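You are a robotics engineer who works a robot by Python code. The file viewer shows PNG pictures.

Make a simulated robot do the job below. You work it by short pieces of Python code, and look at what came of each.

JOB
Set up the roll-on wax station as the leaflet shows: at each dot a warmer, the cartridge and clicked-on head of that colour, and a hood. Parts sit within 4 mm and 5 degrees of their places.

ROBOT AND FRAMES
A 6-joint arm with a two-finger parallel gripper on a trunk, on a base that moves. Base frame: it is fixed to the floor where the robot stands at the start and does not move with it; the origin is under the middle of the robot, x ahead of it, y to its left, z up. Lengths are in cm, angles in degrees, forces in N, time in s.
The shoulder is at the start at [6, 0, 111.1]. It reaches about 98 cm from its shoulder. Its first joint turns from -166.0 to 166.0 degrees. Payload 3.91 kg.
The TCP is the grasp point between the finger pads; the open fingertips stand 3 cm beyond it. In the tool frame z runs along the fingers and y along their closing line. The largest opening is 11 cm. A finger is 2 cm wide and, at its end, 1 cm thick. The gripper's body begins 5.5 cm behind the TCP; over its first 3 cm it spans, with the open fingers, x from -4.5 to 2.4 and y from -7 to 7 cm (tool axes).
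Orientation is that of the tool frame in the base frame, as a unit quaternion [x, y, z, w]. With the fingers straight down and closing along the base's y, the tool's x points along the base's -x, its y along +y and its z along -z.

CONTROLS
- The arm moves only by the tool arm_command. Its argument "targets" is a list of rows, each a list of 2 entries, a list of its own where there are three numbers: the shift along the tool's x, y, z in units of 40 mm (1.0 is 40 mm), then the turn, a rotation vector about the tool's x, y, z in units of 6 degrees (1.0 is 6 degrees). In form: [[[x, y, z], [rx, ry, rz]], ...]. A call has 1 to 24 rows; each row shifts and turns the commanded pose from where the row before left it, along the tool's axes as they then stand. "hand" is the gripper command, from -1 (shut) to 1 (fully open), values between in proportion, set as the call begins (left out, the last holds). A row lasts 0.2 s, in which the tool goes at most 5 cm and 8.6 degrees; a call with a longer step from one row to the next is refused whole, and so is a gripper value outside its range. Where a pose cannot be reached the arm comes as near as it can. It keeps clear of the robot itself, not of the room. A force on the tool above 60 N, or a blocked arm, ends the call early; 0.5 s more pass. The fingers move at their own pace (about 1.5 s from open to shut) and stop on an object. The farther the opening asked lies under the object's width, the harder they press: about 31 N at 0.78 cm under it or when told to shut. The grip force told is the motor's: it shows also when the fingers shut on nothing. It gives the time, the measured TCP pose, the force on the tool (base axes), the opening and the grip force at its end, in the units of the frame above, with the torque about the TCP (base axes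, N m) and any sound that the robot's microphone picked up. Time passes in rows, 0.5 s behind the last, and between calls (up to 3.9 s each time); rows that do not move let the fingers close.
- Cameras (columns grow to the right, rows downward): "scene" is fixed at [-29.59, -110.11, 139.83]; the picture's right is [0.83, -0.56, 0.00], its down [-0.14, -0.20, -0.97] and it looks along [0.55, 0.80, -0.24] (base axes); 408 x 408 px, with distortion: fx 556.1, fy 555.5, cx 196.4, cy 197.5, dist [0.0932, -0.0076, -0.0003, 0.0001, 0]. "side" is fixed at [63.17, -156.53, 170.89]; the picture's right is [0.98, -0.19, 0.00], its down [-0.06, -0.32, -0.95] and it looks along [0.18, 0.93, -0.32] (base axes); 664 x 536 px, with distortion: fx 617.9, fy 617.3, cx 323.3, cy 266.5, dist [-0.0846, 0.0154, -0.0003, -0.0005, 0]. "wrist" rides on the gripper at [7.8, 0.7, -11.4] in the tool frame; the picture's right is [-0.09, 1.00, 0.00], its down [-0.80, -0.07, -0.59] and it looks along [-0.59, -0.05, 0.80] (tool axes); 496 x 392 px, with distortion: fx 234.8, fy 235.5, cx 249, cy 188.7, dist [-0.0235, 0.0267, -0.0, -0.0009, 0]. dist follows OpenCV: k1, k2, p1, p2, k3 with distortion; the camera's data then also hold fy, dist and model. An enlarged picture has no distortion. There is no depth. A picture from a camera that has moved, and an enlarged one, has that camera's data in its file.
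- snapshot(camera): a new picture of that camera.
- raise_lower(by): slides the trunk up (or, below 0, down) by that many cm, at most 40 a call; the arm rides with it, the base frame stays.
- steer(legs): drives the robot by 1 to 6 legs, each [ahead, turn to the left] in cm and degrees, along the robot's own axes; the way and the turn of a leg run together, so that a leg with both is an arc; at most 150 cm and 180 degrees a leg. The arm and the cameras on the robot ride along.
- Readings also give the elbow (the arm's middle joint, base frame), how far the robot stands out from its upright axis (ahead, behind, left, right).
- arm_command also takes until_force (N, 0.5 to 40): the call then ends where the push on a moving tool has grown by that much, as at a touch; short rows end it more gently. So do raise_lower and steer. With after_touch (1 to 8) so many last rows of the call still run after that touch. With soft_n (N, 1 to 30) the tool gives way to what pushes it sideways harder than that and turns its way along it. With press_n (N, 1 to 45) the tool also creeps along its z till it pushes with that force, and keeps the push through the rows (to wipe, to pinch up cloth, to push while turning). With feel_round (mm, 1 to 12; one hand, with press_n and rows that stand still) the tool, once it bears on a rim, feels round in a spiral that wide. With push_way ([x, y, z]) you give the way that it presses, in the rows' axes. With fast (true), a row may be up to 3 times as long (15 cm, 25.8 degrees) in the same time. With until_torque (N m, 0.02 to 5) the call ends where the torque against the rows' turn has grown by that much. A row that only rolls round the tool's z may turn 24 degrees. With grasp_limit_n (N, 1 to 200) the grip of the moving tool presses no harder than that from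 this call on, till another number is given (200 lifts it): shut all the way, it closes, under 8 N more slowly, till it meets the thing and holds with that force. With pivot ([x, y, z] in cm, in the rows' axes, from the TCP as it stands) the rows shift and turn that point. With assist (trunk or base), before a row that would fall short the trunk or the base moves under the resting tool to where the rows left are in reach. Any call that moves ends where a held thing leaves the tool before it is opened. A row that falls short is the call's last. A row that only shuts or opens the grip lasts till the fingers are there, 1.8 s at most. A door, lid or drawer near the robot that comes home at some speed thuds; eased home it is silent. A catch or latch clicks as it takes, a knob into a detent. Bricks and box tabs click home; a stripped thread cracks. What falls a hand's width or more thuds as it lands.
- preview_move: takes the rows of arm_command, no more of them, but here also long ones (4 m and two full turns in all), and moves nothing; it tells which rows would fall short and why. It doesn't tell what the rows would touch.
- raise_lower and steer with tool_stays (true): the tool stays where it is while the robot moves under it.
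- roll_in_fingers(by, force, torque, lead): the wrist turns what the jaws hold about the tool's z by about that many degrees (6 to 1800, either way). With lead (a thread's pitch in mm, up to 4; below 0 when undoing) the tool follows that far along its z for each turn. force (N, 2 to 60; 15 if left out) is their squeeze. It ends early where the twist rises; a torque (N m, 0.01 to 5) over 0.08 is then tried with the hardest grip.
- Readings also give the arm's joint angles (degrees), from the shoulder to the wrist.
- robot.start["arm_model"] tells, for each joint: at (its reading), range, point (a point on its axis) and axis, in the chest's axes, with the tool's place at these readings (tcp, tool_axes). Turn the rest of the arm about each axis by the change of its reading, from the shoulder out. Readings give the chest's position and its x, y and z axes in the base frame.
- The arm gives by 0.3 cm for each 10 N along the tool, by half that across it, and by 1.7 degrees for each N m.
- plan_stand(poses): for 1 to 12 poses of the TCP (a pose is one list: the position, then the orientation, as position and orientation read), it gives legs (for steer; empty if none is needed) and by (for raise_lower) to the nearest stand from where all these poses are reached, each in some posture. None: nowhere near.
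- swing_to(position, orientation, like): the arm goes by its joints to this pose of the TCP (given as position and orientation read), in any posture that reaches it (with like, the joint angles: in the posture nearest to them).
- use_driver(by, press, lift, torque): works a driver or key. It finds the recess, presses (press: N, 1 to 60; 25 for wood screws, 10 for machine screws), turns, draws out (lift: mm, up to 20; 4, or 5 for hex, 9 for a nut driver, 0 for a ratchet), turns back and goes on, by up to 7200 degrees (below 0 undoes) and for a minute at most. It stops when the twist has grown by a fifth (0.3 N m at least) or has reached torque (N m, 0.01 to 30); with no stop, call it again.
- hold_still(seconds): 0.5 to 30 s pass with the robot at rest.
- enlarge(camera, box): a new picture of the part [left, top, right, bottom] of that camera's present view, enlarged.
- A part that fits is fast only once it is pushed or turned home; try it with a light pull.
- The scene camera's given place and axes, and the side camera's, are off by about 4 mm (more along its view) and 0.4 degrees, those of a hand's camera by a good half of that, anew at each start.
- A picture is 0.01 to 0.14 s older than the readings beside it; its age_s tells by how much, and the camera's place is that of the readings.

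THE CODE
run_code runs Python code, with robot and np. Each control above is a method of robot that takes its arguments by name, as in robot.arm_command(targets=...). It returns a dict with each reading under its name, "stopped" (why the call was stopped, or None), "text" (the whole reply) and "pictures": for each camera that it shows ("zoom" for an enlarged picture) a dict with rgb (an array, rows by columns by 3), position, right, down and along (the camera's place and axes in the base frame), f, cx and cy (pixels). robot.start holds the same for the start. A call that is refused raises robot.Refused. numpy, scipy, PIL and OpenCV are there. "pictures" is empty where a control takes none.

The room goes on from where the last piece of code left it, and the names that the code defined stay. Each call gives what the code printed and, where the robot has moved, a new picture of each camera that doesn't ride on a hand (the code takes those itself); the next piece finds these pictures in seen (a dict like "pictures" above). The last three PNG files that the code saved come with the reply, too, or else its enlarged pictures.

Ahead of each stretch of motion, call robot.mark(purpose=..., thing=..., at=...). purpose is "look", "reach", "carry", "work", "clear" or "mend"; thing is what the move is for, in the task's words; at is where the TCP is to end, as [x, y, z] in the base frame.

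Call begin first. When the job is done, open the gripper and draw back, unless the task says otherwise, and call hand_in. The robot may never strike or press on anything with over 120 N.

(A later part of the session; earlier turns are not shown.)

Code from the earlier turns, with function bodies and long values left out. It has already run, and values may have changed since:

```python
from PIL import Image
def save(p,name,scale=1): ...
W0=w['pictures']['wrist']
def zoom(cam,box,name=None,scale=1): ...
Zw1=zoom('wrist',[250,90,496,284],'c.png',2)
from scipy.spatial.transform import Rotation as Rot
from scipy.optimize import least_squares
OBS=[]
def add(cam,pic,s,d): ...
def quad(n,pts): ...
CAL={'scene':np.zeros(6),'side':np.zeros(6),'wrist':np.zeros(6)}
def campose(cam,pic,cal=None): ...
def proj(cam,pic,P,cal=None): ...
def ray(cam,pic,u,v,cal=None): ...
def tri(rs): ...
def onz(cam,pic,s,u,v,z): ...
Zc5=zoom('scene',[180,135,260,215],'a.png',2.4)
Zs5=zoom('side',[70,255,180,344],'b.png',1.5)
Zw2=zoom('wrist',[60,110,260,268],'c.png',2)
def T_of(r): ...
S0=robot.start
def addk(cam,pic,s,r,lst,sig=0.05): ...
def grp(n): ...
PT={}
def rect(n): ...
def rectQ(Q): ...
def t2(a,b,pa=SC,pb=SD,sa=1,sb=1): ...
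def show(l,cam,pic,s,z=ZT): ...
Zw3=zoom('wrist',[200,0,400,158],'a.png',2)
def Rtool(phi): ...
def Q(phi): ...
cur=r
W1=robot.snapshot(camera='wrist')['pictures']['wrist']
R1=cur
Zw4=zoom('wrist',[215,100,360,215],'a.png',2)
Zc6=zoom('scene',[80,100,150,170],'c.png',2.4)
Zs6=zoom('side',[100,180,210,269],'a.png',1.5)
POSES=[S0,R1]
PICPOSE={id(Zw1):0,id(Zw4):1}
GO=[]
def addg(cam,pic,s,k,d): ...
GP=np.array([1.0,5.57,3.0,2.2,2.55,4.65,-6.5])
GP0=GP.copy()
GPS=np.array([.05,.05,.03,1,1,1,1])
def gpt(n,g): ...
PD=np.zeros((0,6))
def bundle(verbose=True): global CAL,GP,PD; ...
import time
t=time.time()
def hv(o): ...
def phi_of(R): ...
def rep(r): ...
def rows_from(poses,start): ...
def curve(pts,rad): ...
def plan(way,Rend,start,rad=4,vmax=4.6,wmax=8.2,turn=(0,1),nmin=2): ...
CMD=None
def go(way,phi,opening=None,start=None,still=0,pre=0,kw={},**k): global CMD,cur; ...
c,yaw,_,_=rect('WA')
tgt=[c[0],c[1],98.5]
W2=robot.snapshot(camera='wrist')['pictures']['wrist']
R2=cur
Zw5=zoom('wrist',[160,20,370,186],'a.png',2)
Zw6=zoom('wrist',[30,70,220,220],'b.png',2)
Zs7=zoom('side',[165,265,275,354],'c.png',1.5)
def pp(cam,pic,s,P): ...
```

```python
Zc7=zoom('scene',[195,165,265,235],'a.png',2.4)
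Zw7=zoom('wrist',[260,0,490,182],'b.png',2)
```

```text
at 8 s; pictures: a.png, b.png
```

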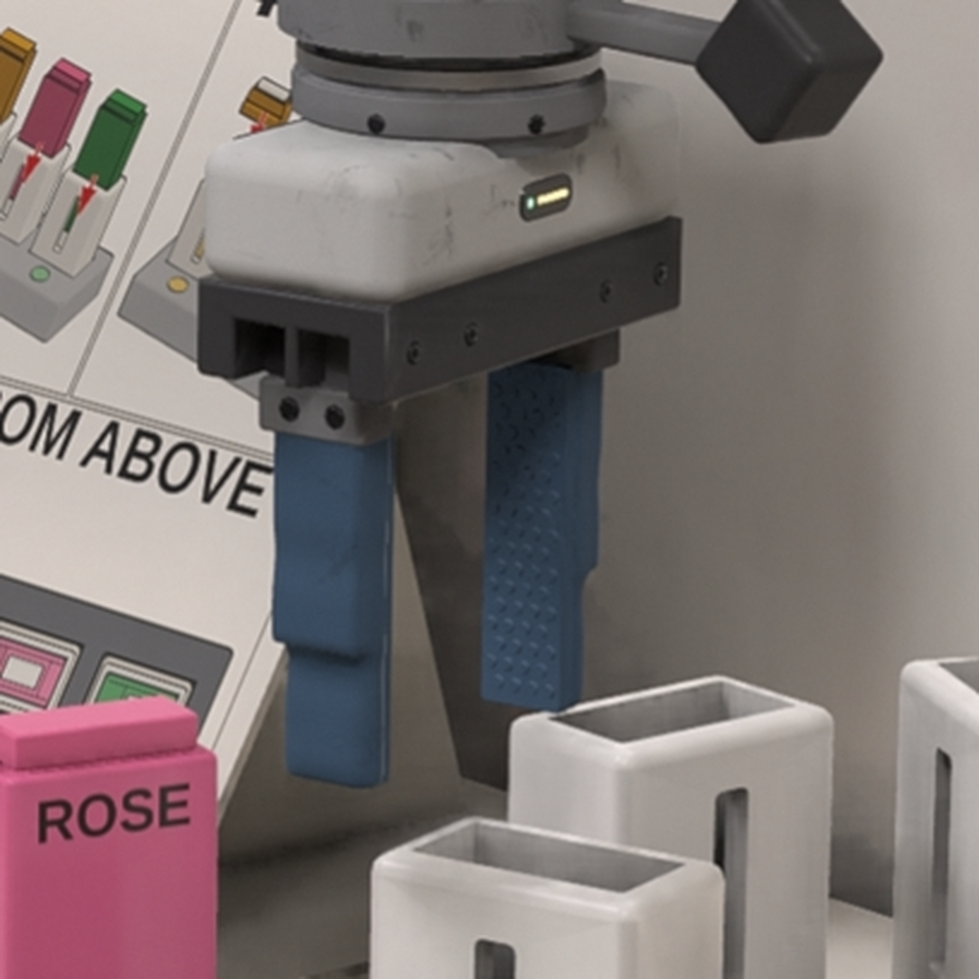

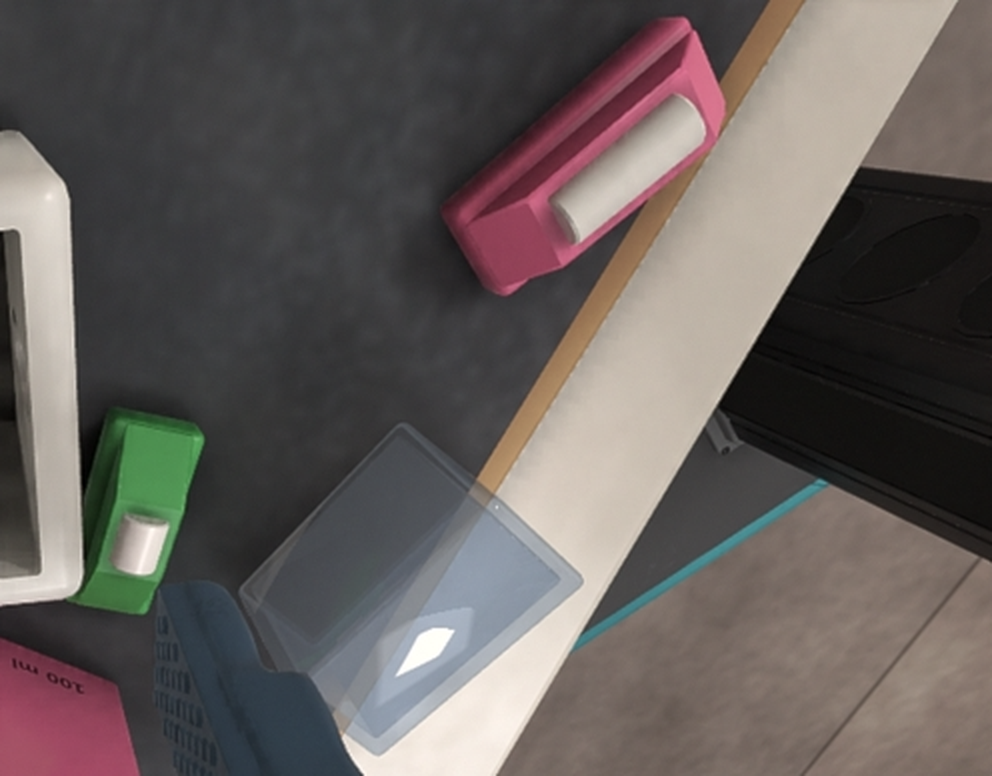

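```python
POSES.append(R2); PICPOSE[id(Zw5)]=2; PICPOSE[id(Zw6)]=2
add('wrist',Zw6,2,quad('WB',[(604,577),(261,523),(222,376),(595,438)]))
add('wrist',Zw5,2,quad('WD',[(509,536),(346,553),(288,183),(484,158)]))
add('side',Zs7,1.5,quad('WD',[(447,576),(521,561),(579,615),(506,632)]))
add('scene',Zc7,2.4,quad('WD',[(408,848),(474,823),(691,864),(624,892)]))
addg('side',Zs7,1.5,2,{'s0':(357,291.5),'s1':(419,279.5),'s2':(567,250.5),'s3':(627,239)})
addg('scene',Zc7,2.4,2,{'s0':(415,352),'s1':(472,335),'s2':(607,290),'s3':(661,272)})
bundle()
for n in ['PY','PP','PG','WA','WD','WB','WC','CR','CH','CA']: print(n,*rect(n))
for n,uv in (('WD0',(481,369)),('WD1',(369,379))):
    c,d=ray('wrist',Zw5,(uv[0]+.5)/2-.5,(uv[1]+.5)/2-.5); print(tri([(c,d),(PT[n],np.array([0,0,1.]))]))
a=S0['pictures']['side']['rgb'][260:420,140:330]; b=seen['side']['rgb'][260:420,140:330]
Image.fromarray(np.hstack([a,b])).resize((1520,640),Image.LANCZOS).save('a.png')
```

```text
scene 15 rms cm 0.016 max 0.039 PG0
side 15 rms cm 0.015 max 0.028 PY2
scene 12 rms cm 0.02 max 0.048 WC1
side 20 rms cm 0.016 max 0.056 WB2
scene 10 rms cm 0.032 max 0.083 T3
scene 5 rms cm 0.014 max 0.022 CH0
side 5 rms cm 0.016 max 0.028 T3
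side 1 rms cm 0.018 max 0.02 T2
wrist 6 rms cm 0.02 max 0.044 T3
wrist 14 rms cm 0.011 max 0.025 PG1
wrist 4 rms cm 0.019 max 0.042 WB2
wrist 4 rms cm 0.016 max 0.028 WD2
side 4 rms cm 0.041 max 0.063 WD1
scene 4 rms cm 0.039 max 0.09 WD2
grip wrist 0 0.032
grip wrist 0 0.081
grip wrist 1 0.115
grip scene 0 0.049
grip side 0 0.019
grip scene 1 0.027
grip side 1 0.033
grip side 2 0.025
grip scene 2 0.04
{'scene': array([-0.08,  0.22,  0.05,  0.16, -0.38, -0.25]), 'side': array([-0.28,  0.56,  0.13, -0.13,  0.16,  0.01]), 'wrist': array([ 0.06, -0.05,  0.55, -0.12,  0.18, -0.13])}
[ 0.98  5.58  2.99  2.37  2.52  4.59 -6.43]
[[ 0.02  0.02 -0.03  0.04 -0.13  0.02]
 [-0.04  0.04  0.01 -0.12 -0.01 -0.05]
 [ 0.02 -0.08  0.03 -0.05  0.1   0.04]]
PY [48.57 72.92 86.19] 95.8 6.48 4.15
PP [49.36 64.95 86.2 ] 95.8 6.51 4.12
PG [50.17 56.98 86.2 ] 95.8 6.5 4.1
WA [64.05 14.27 93.51] 109.8 5.16 2.53
WD [64.73 11.36 93.5 ] 110.6 5.14 2.54
WB [73.74 18.65 93.51] 3.1 5.11 2.52
WC [81.58 15.72 93.5 ] 70.8 5.13 2.51
CR [59.97 21.12 94.95] 172.5 4.24 1.5
CH [73.24 -0.71 94.95] 5.2 4.27 1.61
CA [52.05 -7.34 94.95] 101.3 4.21 1.65
(array([62.65, 13.32, 84.85]), [0.021628160901368577, 0.021628160901385925])
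(array([65.  , 14.21, 84.67]), [0.026943944585491503, 0.026943944585474215])
at 8 s; pictures: a.png
```

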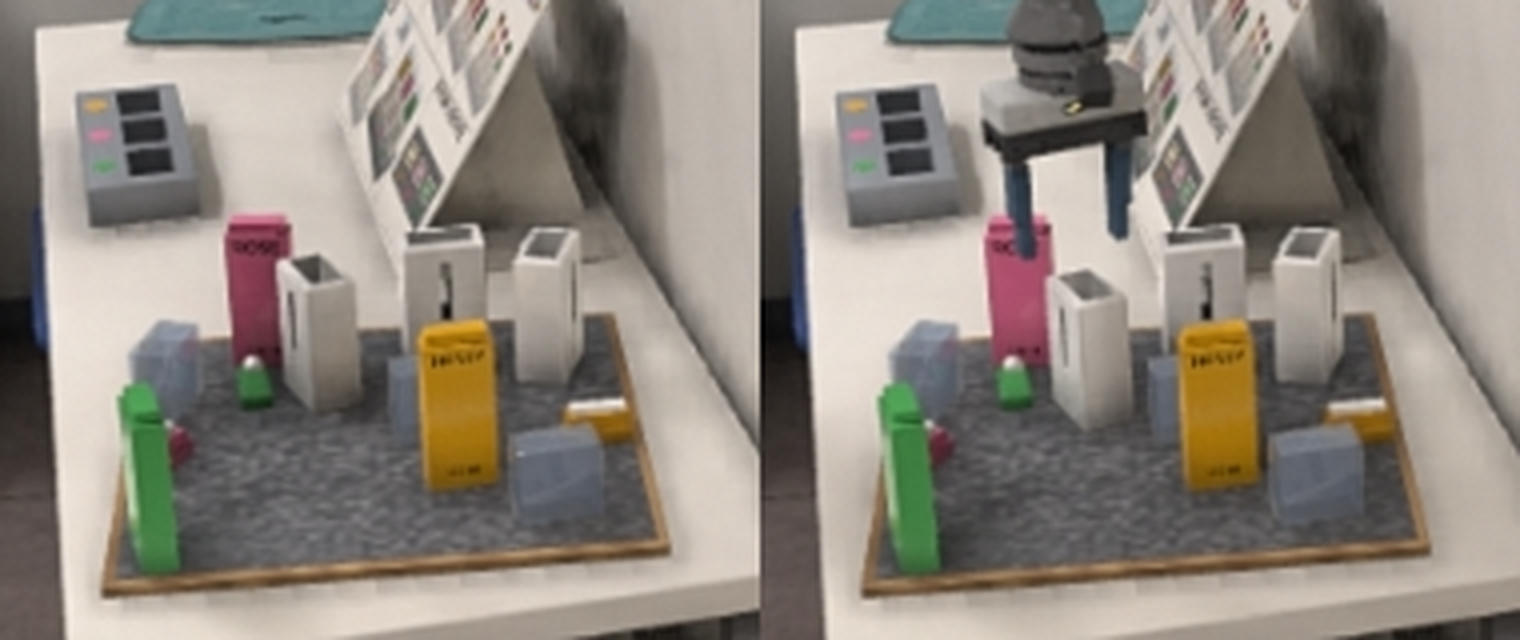

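```python
c,yaw,_,_=rect('WD')
robot.mark(purpose='reach',thing='warmer',at=[c[0],c[1],92.5])
go([[c[0],c[1]+.05,96.5],[c[0],c[1]+.05,92.5]],yaw+180,rad=2.5,nmin=4,turn=(0,.6))
R3=cur
Zw=zoom('wrist',[150,60,360,226],'a.png',2)
print(pp('wrist',Zw,2,[PT['WD%d'%i] for i in range(4)]))
```

```text
rows 4
t 9.5 pos [64.81 11.5  92.55] phi 291.03 tilt [ 0.28 -0.19] F [-0.2, 0.0, 0.1] T [0.01, 0.02, -0.01] open 6.19 0.0 stopped None
   > joints allow a turn about the tool's z of: [290.0, -40.0]
[[586.0, 763.0], [387.0, 772.0], [326.0, 413.0], [576.0, 396.0]]
at 9 s; pictures: scene, side, a.png
```

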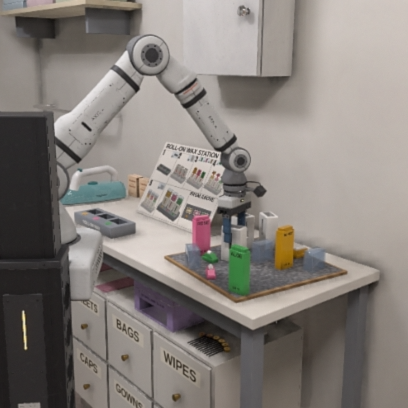

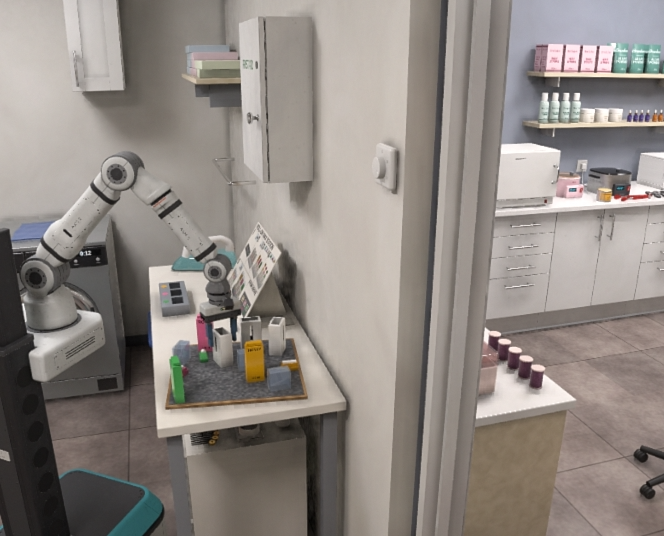

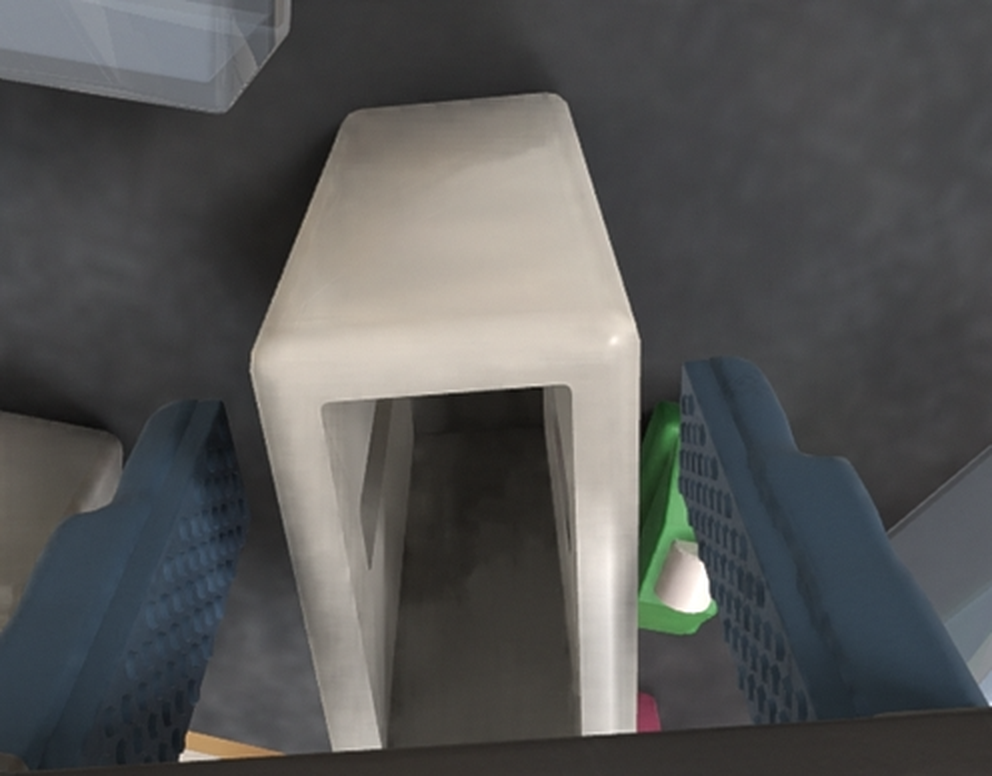

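```python
ZR=[[0,0,0],[0,0,0]]
def grip(n=25):
    global cur
    cur=robot.arm_command(targets=[ZR],hand=-1,grasp_limit_n=n); rep(cur)
grip(25); R4=cur
Zw8=zoom('wrist',[150,60,360,226],'a.png',2)
Zs8=zoom('side',[165,285,275,374],'b.png',1.5)
Zc8=zoom('scene',[195,195,270,270],'c.png',2.4)
```

```text
t 10.6 pos [64.83 11.49 92.53] phi 291.03 tilt [ 0.28 -0.19] F [0.5, -0.2, 0.8] T [0.01, 0.02, -0.02] open 3.97 24.8 stopped None
   > mean force: [-0.01, 0.18, 0.04]
   > joints allow a turn about the tool's z of: [290.0, -40.0]
at 11 s; pictures: scene, side, a.png, b.png, c.png
```

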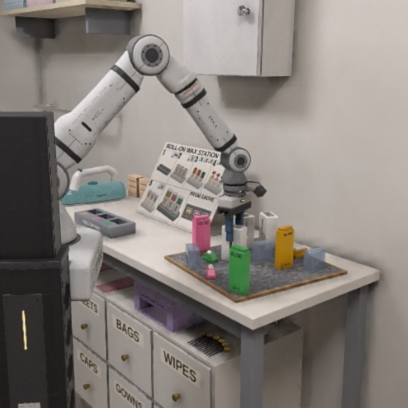

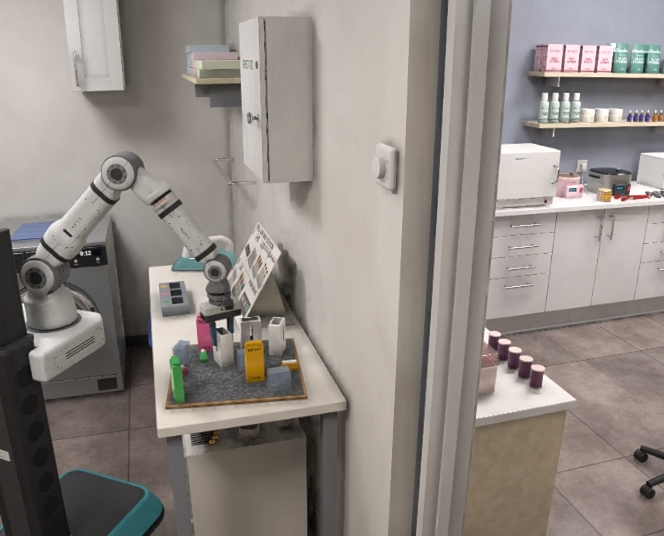

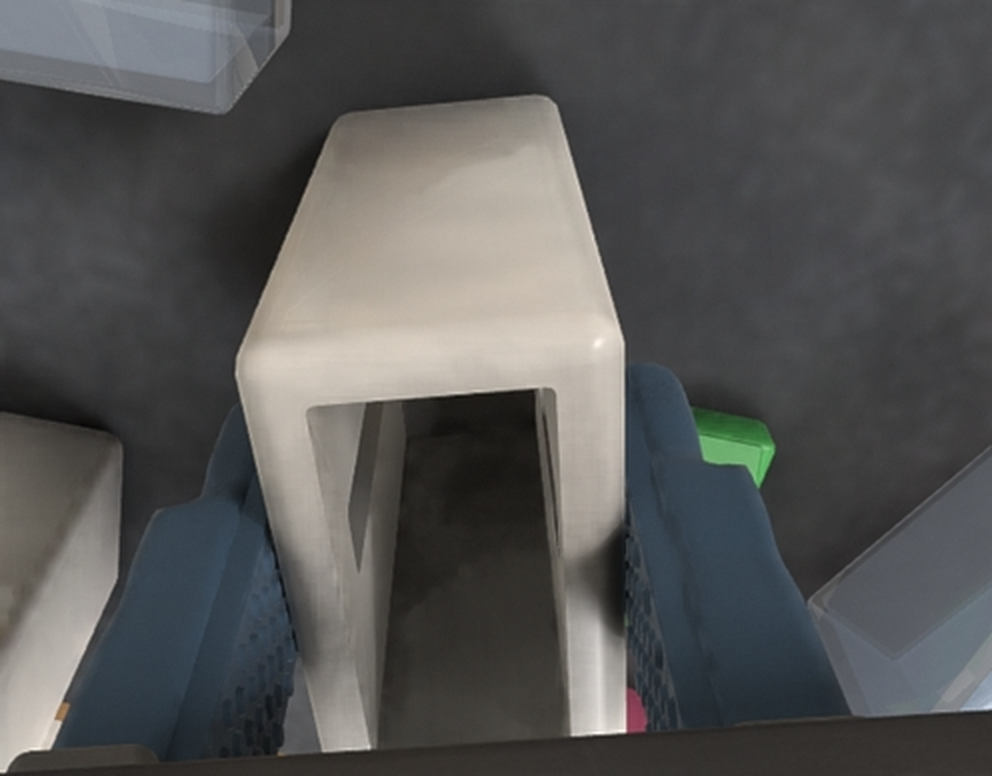

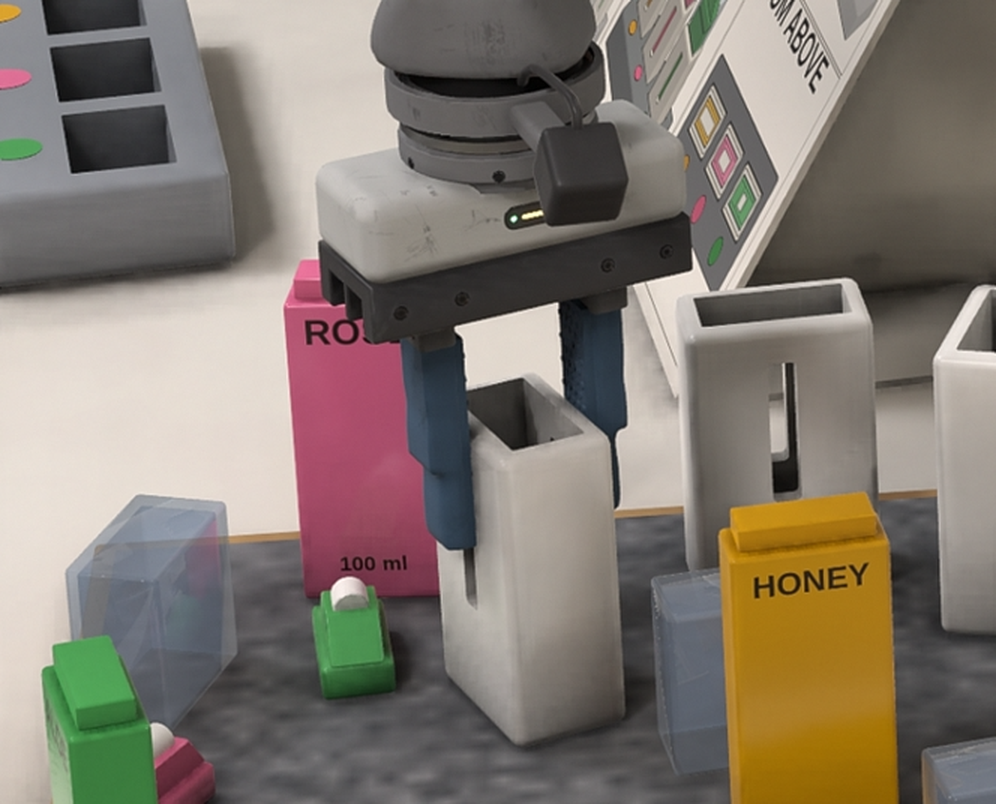

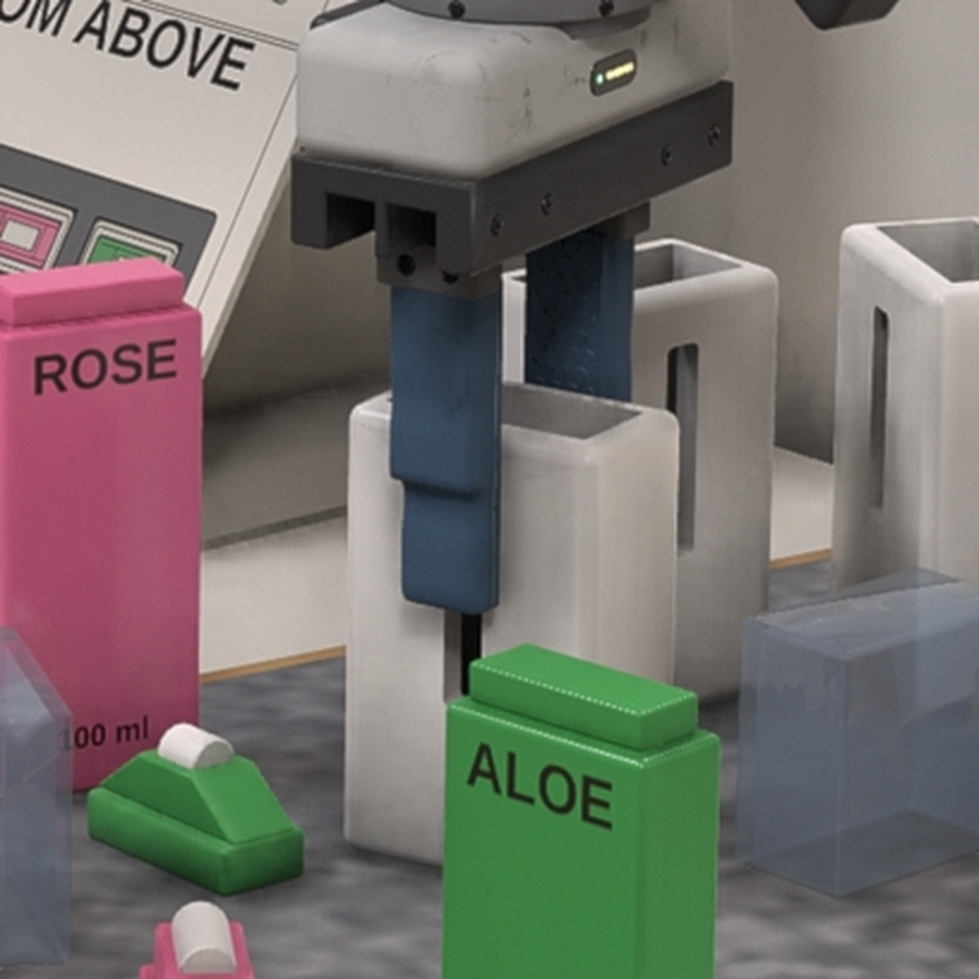

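```python
def intool(pic,s,r,u,v,z):
    p,R=T_of(r); c,d=ray('wrist',pic,(u+.5)/s-.5,(v+.5)/s-.5); c=R.T@(c-p); d=R.T@d; return c+d*(z-c[2])/d[2]
print(intool(Zw8,2,R4,306,408,-.97),intool(Zw8,2,R4,558,387,-.97),intool(Zw8,2,R4,345,113,9.25),intool(Zw8,2,R4,540,95,9.25))
POSES.append(R4)
addg('side',Zs8,1.5,3,{'s0':(401,313),'s1':(461.5,299),'s2':(607.5,265),'s3':(667,251.5)})
addg('scene',Zc8,2.4,3,{'s0':(497,224),'s1':(547,204),'s2':(667,155),'s3':(714,135)})
c,yaw,_,_=rect('PY'); PHI=275.8
p,R=T_of(cur); ex=Rtool(PHI)[:,0]; ey=Rtool(PHI)[:,1]
tg=c-ex*0.12
robot.mark(purpose='carry',thing='warmer',at=[tg[0],tg[1],93.0])
go([[p[0],p[1],107.5],[tg[0],tg[1],103],[tg[0],tg[1],96.3]],PHI,rad=[4,5],turn=(.15,.85),still=1)
R5=cur
Zw9=zoom('wrist',[185,50,315,153],'a.png',2)
Zs9=zoom('side',[125,225,235,314],'b.png',1.5)
Zc9=zoom('scene',[66,160,134,228],'c.png',2.4)
```

```text
[ 2.78 -1.31 -0.97] [ 2.79  1.23 -0.97] [ 3.32 -1.75  9.25] [3.32 1.62 9.25]
rows 22
t 15.4 pos [48.89 72.95 96.37] phi 275.59 tilt [-0.32 -0.02] F [-0.1, 0.5, -1.1] T [-0.05, -0.04, 0.01] open 3.96 24.1 stopped None
   > joints allow a turn about the tool's z of: [210.0, -130.0]
at 15 s; pictures: scene, side, a.png, b.png, c.png
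```

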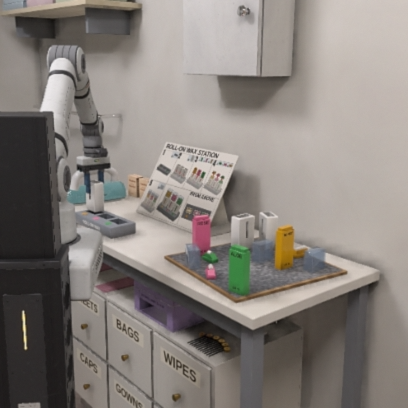

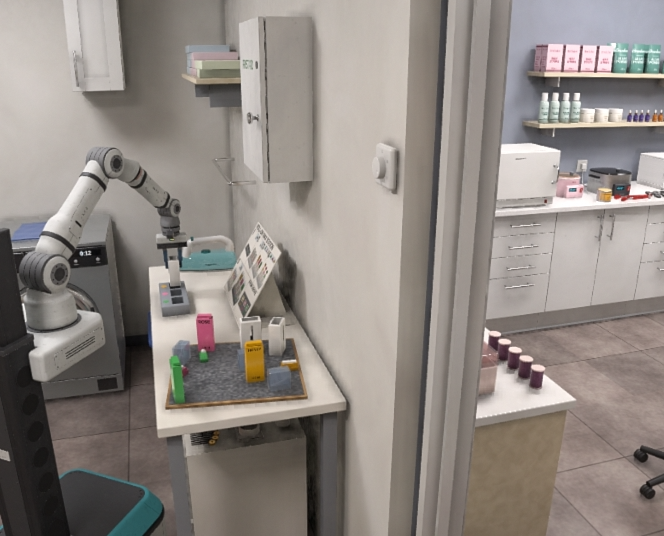

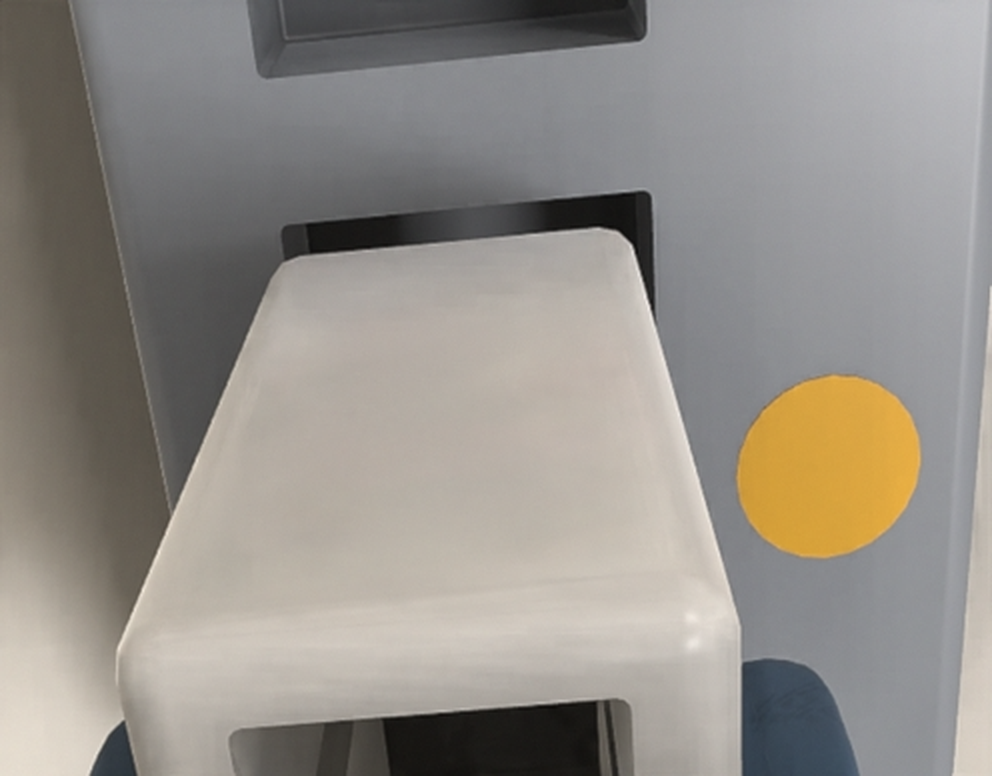

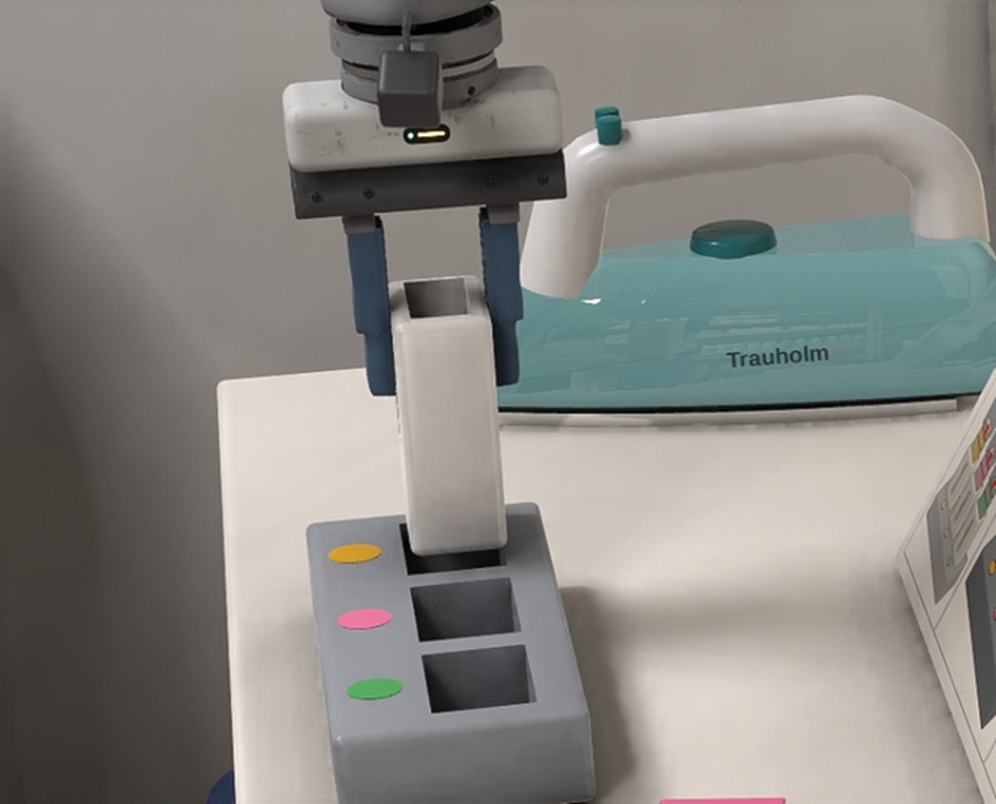

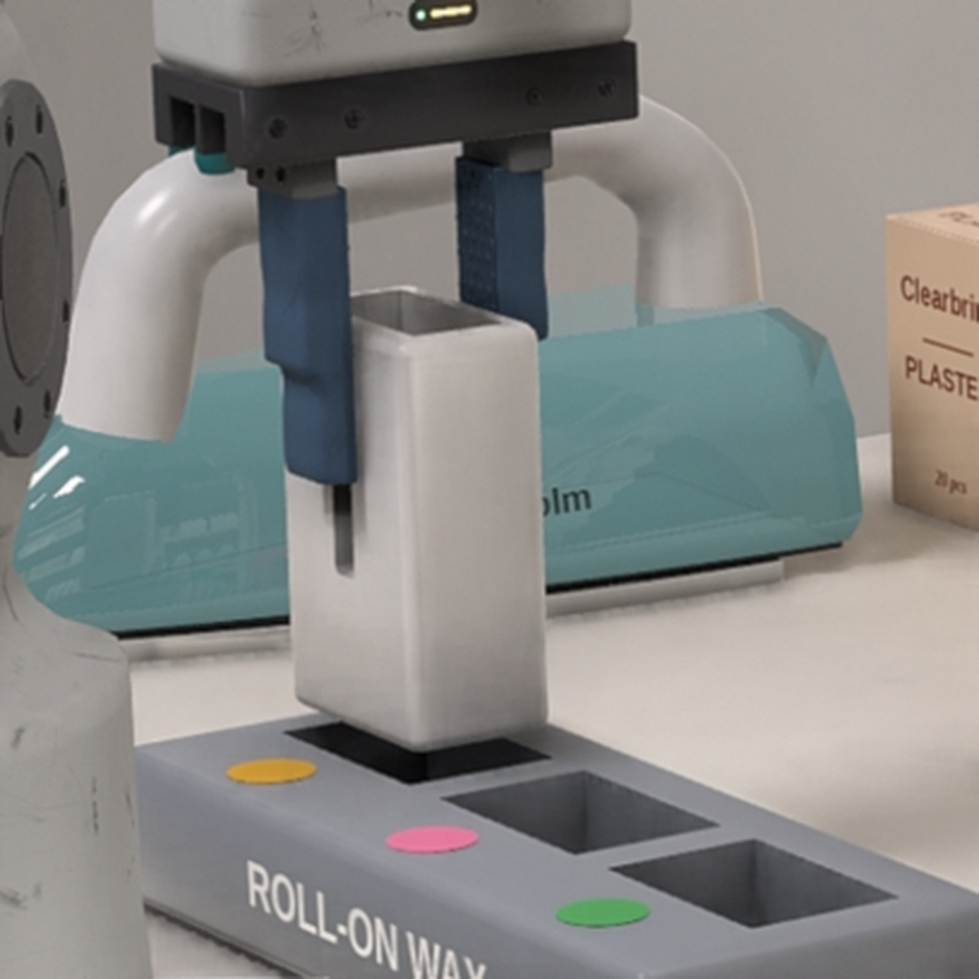

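```python
POSES.append(R5); PICPOSE[id(Zw9)]=4
add('wrist',Zw9,2,{'PY2':(280,226),'PY3':(651,190),'PP1':(258,80),'PP0':(647,39),'dot0':(828.5,467)})
addg('side',Zs9,1.5,4,{'s0':(317,197),'s1':(369,193),'s2':(492,183.5),'s3':(543,180)})
addg('scene',Zc9,2.4,4,{'s0':(278,127),'s1':(353,118),'s2':(534,96),'s3':(606,88)})
bundle()
for n in ['PY','PP','PG','WD','WB','WC','CR','CH','CA']: print(n,*rect(n))
zt=96.37-86.2
print('pocket',intool(Zw9,2,R5,280,226,zt),intool(Zw9,2,R5,651,190,zt))
print('warmer top',intool(Zw9,2,R5,227,730,-.97),intool(Zw9,2,R5,631,696,-.97),'bottom',intool(Zw9,2,R5,299,256,9.15),intool(Zw9,2,R5,598,226,9.15))
```

```text
scene 15 rms cm 0.018 max 0.04 PG0
side 15 rms cm 0.017 max 0.034 PY2
scene 12 rms cm 0.021 max 0.051 WC1
side 20 rms cm 0.016 max 0.058 WB2
scene 10 rms cm 0.033 max 0.09 T3
scene 5 rms cm 0.014 max 0.022 T2
side 5 rms cm 0.015 max 0.027 T3
side 1 rms cm 0.021 max 0.022 T2
wrist 6 rms cm 0.019 max 0.042 T3
wrist 14 rms cm 0.012 max 0.03 PY0
wrist 4 rms cm 0.02 max 0.044 WB2
wrist 4 rms cm 0.015 max 0.025 WD2
side 4 rms cm 0.041 max 0.063 WD1
scene 4 rms cm 0.037 max 0.086 WD2
wrist 5 rms cm 0.024 max 0.045 PP0
grip wrist 0 0.031
grip wrist 0 0.074
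grip wrist 1 0.112
grip scene 0 0.049
grip side 0 0.023
grip scene 1 0.023
grip side 1 0.036
grip side 2 0.021
grip scene 2 0.037
grip side 3 0.027
grip scene 3 0.022
grip side 4 0.04
grip scene 4 0.057
{'scene': array([-0.2 ,  0.16,  0.01,  0.13, -0.33, -0.23]), 'side': array([-0.31,  0.5 ,  0.06, -0.16,  0.18,  0.04]), 'wrist': array([ 0.07, -0.03,  0.55, -0.06,  0.14, -0.15])}
[ 0.98  5.58  2.99  2.36  2.52  4.59 -6.44]
[[ 0.01  0.04 -0.04  0.06 -0.18 -0.01]
 [-0.01  0.04 -0.01 -0.09  0.   -0.05]
 [ 0.03 -0.09 -0.   -0.04  0.14  0.03]
 [ 0.01 -0.02  0.03  0.    0.02 -0.01]
 [-0.05  0.01  0.04 -0.07 -0.26 -0.01]]
PY [48.61 72.88 86.16] 95.7 6.48 4.16
PP [49.4  64.93 86.16] 95.8 6.53 4.14
PG [50.2  56.96 86.16] 95.8 6.5 4.1
WD [64.75 11.34 93.47] 110.6 5.14 2.55
WB [73.76 18.64 93.47] 3.1 5.12 2.52
WC [81.6  15.69 93.47] 70.8 5.12 2.51
CR [59.99 21.11 94.92] 172.4 4.25 1.51
CH [73.25 -0.73 94.92] 5.1 4.27 1.61
CA [52.05 -7.33 94.92] 101.2 4.21 1.65
pocket [ 3.29 -1.84 10.17] [ 3.31  2.32 10.17]
warmer top [ 2.55 -1.22 -0.97] [ 2.58  1.36 -0.97] bottom [ 3.17 -1.55  9.15] [3.2  1.68 9.15]
at 15 s; pictures: none, as the robot has not moved
```

```python
def rr(cam,pic,s,uv): return ray(cam,pic,(uv[0]+.5)/s-.5,(uv[1]+.5)/s-.5)
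p,R=T_of(R5)
for a,b,w in [((403,292),(464,279),None),((503,322),(468,314),(227,730)),((409,336),(410,318),(631,696))]:
    rs=[rr('scene',Zc9,2.4,a),rr('side',Zs9,1.5,b)]
    P,e=tri(rs); print(P,R.T@(P-p),np.array(e))
    if w: P,e=tri(rs+[rr('wrist',Zw9,2,w)]); print('  3',P,R.T@(P-p),np.array(e))
p,R=T_of(R4)
for a,b,w in [((650,411),(584,434),(306,408)),((584,439),(511,451),(558,387))]:
    rs=[rr('scene',Zc8,2.4,a),rr('side',Zs8,1.5,b),rr('wrist',Zw8,2,w)]
    P,e=tri(rs); print('before',P,R.T@(P-p),np.array(e))
Zw=zoom('wrist',[150,60,360,226],'a.png',2)
```

```text
[49.84 75.46 97.26] [-2.41 -1.19 -0.9 ] [0.01 0.01]
[50.19 70.15 97.4 ] [ 2.91 -1.01 -1.04] [0. 0.]
  3 [50.28 70.48 97.33] [ 2.59 -1.14 -0.96] [0.05 0.12 0.08]
[47.79 70.42 97.28] [ 2.41  1.35 -0.91] [0. 0.]
  3 [47.78 70.3  97.31] [ 2.53  1.37 -0.93] [0.04 0.02 0.02]
before [67.    9.34 93.51] [ 2.79 -1.26 -0.97] [0.04 0.07 0.05]
before [64.6   8.51 93.47] [ 2.7   1.28 -0.93] [0.04 0.05 0.08]
at 15 s; pictures: a.png
```

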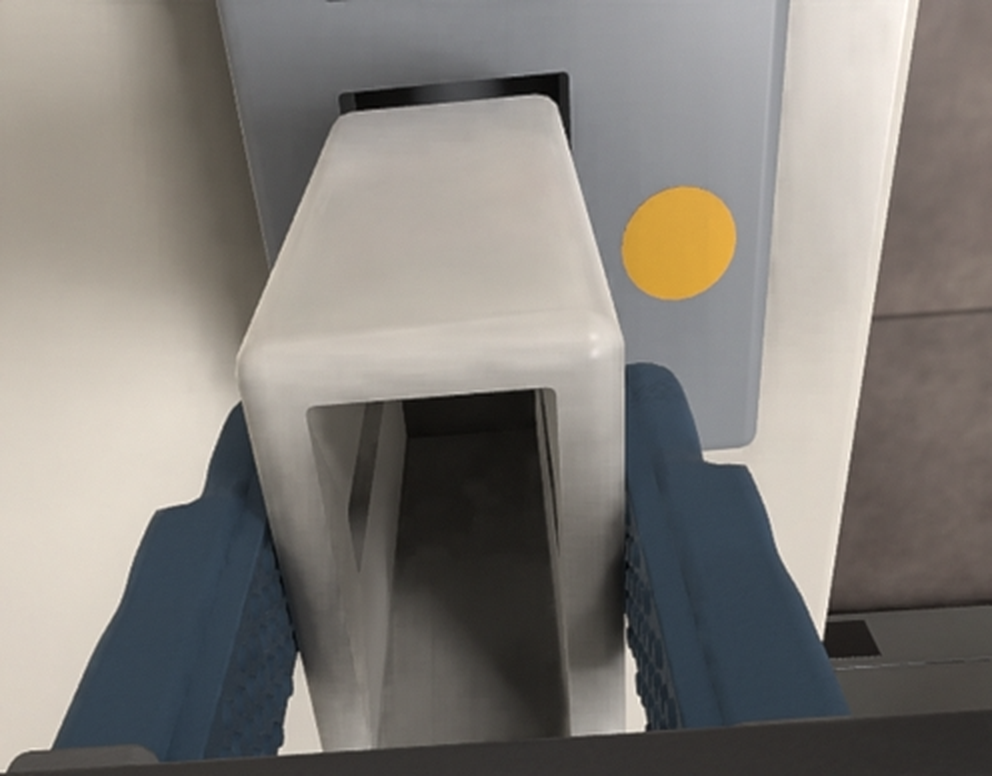

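```python
for r,pic in [(S0,Zw1),(R1,Zw4),(R2,Zw5),(R4,Zw8),(R5,Zw9),(R5,Zw)]:
    p,R=T_of(r); print(R.T@(pic['position']-p),np.round(R.T@pic['right'],4).tolist(),np.round(R.T@pic['along'],4).tolist(),pic['position'],pic['f'],pic['cx'],pic['cy'],pic['rgb'].shape)
s=robot.snapshot(camera='wrist'); print(s.keys(), s['text'])
print(R5['text'])
```

```text
[  7.81   0.72 -11.42] [-0.0877, 0.9962, -0.0015] [-0.5927, -0.051, 0.8038] [ 32.63 -13.93 124.42] 467.9 1.6 197.2 (388, 496, 3)
[  7.68   0.69 -11.46] [-0.0882, 0.9961, -0.0006] [-0.5927, -0.0518, 0.8038] [ 40.08  39.97 124.43] 789.9 117.3 299.1 (388, 496, 3)
[  7.77   0.65 -11.46] [-0.0854, 0.9964, 0.001] [-0.5932, -0.0517, 0.8033] [ 65.87   6.7  109.87] 547.5 210.0 394.1 (388, 496, 3)
[  7.93   0.71 -11.47] [-0.0901, 0.9959, 0.0011] [-0.5927, -0.0546, 0.8035] [ 66.96   3.87 104.04] 547.2 233.4 300.6 (388, 496, 3)
[  7.78   0.84 -11.64] [-0.0873, 0.9961, 0.0017] [-0.5924, -0.0532, 0.8039] [ 48.88  65.13 108.01] 880.6 243.7 521.5 (388, 496, 3)
[  7.78   0.84 -11.64] [-0.0873, 0.9961, 0.0017] [-0.5924, -0.0532, 0.8039] [ 48.88  65.13 108.01] 547.2 233.4 300.6 (388, 496, 3)
dict_keys(['stopped', 'text', 'taken', 'pictures']) taken
clock: 15.4
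position: [48.89, 72.95, 96.37]
orientation: [0.741, -0.672, -0.002, 0.002]
ft_force: [-0.1, 0.5, -1.1]
ft_torque: [-0.05, -0.04, 0.01]
opening: 3.96
finger_force: 24.1
joint angles: [4.5, 41.5, 0.0, 89.8, 0.3, 48.9, -41.0]
elbow: [31.39, 47.99, 138.4]
joints allow a turn about the tool's z of: [210.0, -130.0]
trunk travel left (down, up): [-53.6, 7.4]
robot x, y, heading: [11.45, 18.65, 59.4]
stands out: [70.7, 26.0, 26.3, 26.3]
chest position: [11.46, 19.16, 111.02]
chest axes: [[0.5108, 0.8597, -0.0003], [-0.8597, 0.5108, 0.0], [0.0001, 0.0003, 1.0]]
at 15 s; pictures: none, as the robot has not moved
```

```python
prs=[(S0,Zw1),(R1,Zw4),(R2,Zw5),(R4,Zw8),(R5,Zw9)]
RCT=Rot.from_matrix([T_of(r)[1].T@np.array([q['right'],q['down'],q['along']]).T for r,q in prs]).mean().as_matrix()
PCT=np.array([7.79,0.72,-11.44])
def fuse(r,pic):
    p,R=T_of(r); Rc=Rot.from_matrix(np.array([pic['right'],pic['down'],pic['along']]).T).as_matrix()
    Rm=Rot.from_matrix([R,Rc@RCT.T]).mean(); p2=np.array(pic['position'])-Rm.as_matrix()@PCT
    return {'position':(p+p2)/2,'orientation':Rm.as_quat()}
def setpose(pic,r):
    p,R=T_of(r); C=R@RCT; pic.update(position=p+R@PCT,right=C[:,0],down=C[:,1],along=C[:,2])
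POSES=[fuse(r,q) for r,q in prs]
for k,l in enumerate([[W0,Zw1,Zw2,Zw3],[W1,Zw4],[W2,Zw5,Zw6,Zw7],[Zw8],[Zw9,Zw]]):
    for q in l: setpose(q,POSES[k])
IDP={'position':np.zeros(3),'orientation':[0,0,0,1]}
def it(pic,u,v,z,s=2):
    q=dict(pic); setpose(q,IDP); return onz('wrist',q,s,u,v,z)
def tproj(pic,P,s=2):
    q=dict(pic); setpose(q,IDP); return (proj('wrist',q,P)+.5)*s-.5
def wz(box,name,s=2):
    global F
    z=zoom('wrist',box,name,s); F=fuse(cur,z); setpose(z,F); return z
bundle()
for n in ['PY','PP','PG','WD','WB','WC','CR','CH','CA']: print(n,*rect(n))
print(POSES[4]['position']+PD[4,:3],POSES[3]['position']+PD[3,:3])
zt=POSES[4]['position'][2]+PD[4,2]-PT['PY0'][2]
print('pocket',it(Zw9,280,226,zt),it(Zw9,651,190,zt))
print('warmer top',it(Zw9,227,730,-.92),it(Zw9,631,696,-.92),'bottom',it(Zw9,299,256,9.2),it(Zw9,598,226,9.2))
```

```text
scene 15 rms cm 0.017 max 0.041 PG0
side 15 rms cm 0.015 max 0.034 PY2
scene 12 rms cm 0.02 max 0.046 WC1
side 20 rms cm 0.015 max 0.04 WB2
scene 10 rms cm 0.03 max 0.073 T3
scene 5 rms cm 0.014 max 0.022 CH3
side 5 rms cm 0.014 max 0.023 CA2
side 1 rms cm 0.02 max 0.021 T2
wrist 6 rms cm 0.017 max 0.031 T3
wrist 14 rms cm 0.011 max 0.028 PG0
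wrist 4 rms cm 0.016 max 0.032 WB2
wrist 4 rms cm 0.016 max 0.03 WD2
side 4 rms cm 0.038 max 0.072 WD1
scene 4 rms cm 0.041 max 0.095 WD2
wrist 5 rms cm 0.013 max 0.024 PP0
grip wrist 0 0.027
grip wrist 0 0.038
grip wrist 1 0.056
grip scene 0 0.043
grip side 0 0.025
grip scene 1 0.035
grip side 1 0.026
grip side 2 0.014
grip scene 2 0.031
grip side 3 0.025
grip scene 3 0.019
grip side 4 0.024
grip scene 4 0.038
{'scene': array([-0.27,  0.18, -0.16,  0.15, -0.3 , -0.22]), 'side': array([-0.24,  0.5 , -0.07, -0.16,  0.17,  0.09]), 'wrist': array([ 0.09, -0.06,  0.55, -0.14,  0.11, -0.05])}
[ 0.97  5.59  2.99  2.36  2.52  4.59 -6.44]
[[ 0.01  0.04 -0.03  0.06 -0.07  0.06]
 [-0.03  0.03  0.01 -0.1  -0.05 -0.05]
 [ 0.05 -0.1  -0.    0.01  0.03  0.03]
 [-0.01 -0.    0.03 -0.01  0.01 -0.02]
 [-0.01 -0.   -0.01 -0.02 -0.05  0.  ]]
PY [48.62 72.87 86.2 ] 95.7 6.49 4.15
PP [49.4  64.91 86.2 ] 95.7 6.54 4.13
PG [50.19 56.93 86.2 ] 95.7 6.5 4.1
WD [64.74 11.3  93.49] 110.5 5.14 2.54
WB [73.76 18.57 93.5 ] 3.0 5.11 2.52
WC [81.61 15.64 93.49] 70.8 5.13 2.51
CR [59.99 21.09 94.94] 172.4 4.25 1.5
CH [73.26 -0.78 94.94] 5.1 4.27 1.61
CA [52.05 -7.35 94.94] 101.2 4.21 1.65
[48.82 72.95 96.46] [64.86 11.42 92.57]
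pocket [ 3.3  -1.89 10.26] [ 3.31  2.25 10.26]
warmer top [ 2.64 -1.27 -0.92] [ 2.66  1.26 -0.92] bottom [ 3.2 -1.6  9.2] [3.22 1.6  9.2 ]
at 15 s; pictures: none, as the robot has not moved
```

```python
def lower(start,xy,Rend,zs,force=6,na=1,**kw):
    global cur
    p,R=start; rv=Rot.from_matrix(R.T@Rend).as_rotvec(); ps=[]
    for i,z in enumerate(zs):
        w=min(1,(i+1)/na); ps.append((np.r_[p[:2]+(np.array(xy[:2])-p[:2])*w,z],R@Rot.from_rotvec(rv*w).as_matrix()))
    if force: kw['until_force']=force
    cur=robot.arm_command(targets=rows_from(ps,start),**kw); rep(cur)
p,R=T_of(POSES[4]); print('tilt',np.degrees(R[:2,2]),phi_of(R))
pc=p+R@np.array([0.055,0.18,10.26]); Rn=Rtool(275.7); tg=pc-Rn[:,0]*0.09; print(pc,tg,p)
robot.mark(purpose='carry',thing='warmer',at=[tg[0],tg[1],93.0])
lower((p,R),tg,Rn,[96.3,96.1,95.85,95.55,95.2,94.75,94.3,93.85,93.5,93.25,93.1,92.95,92.8,92.65,92.5,92.35],force=6)
Zs=zoom('side',[125,225,235,314],'b.png',1.5)
Zc=zoom('scene',[66,165,134,233],'c.png',2.4)
```

```text
tilt [-0.29 -0.03] 275.6053159940019
[48.61 72.87 86.21] [48.6  72.96 86.21] [48.83 72.95 96.47]
t 18.9 pos [48.62 73.04 93.06] phi 275.59 tilt [ 0.25 -0.07] F [-0.8, -0.3, -1.3] T [-0.06, 0.04, -0.02] open 3.96 24.9 stopped stopped in row 15: the force on the tool changed by as much as was asked; the commanded pose now lies on the row's line, as far along as the tool got
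   > joints allow a turn about the tool's z of: [210.0, -130.0]
   > stopped in row 15: the force on the tool changed by as much as was asked; the commanded pose now lies on the row's line, as far along as the tool got
at 19 s; pictures: scene, side, b.png, c.png
```

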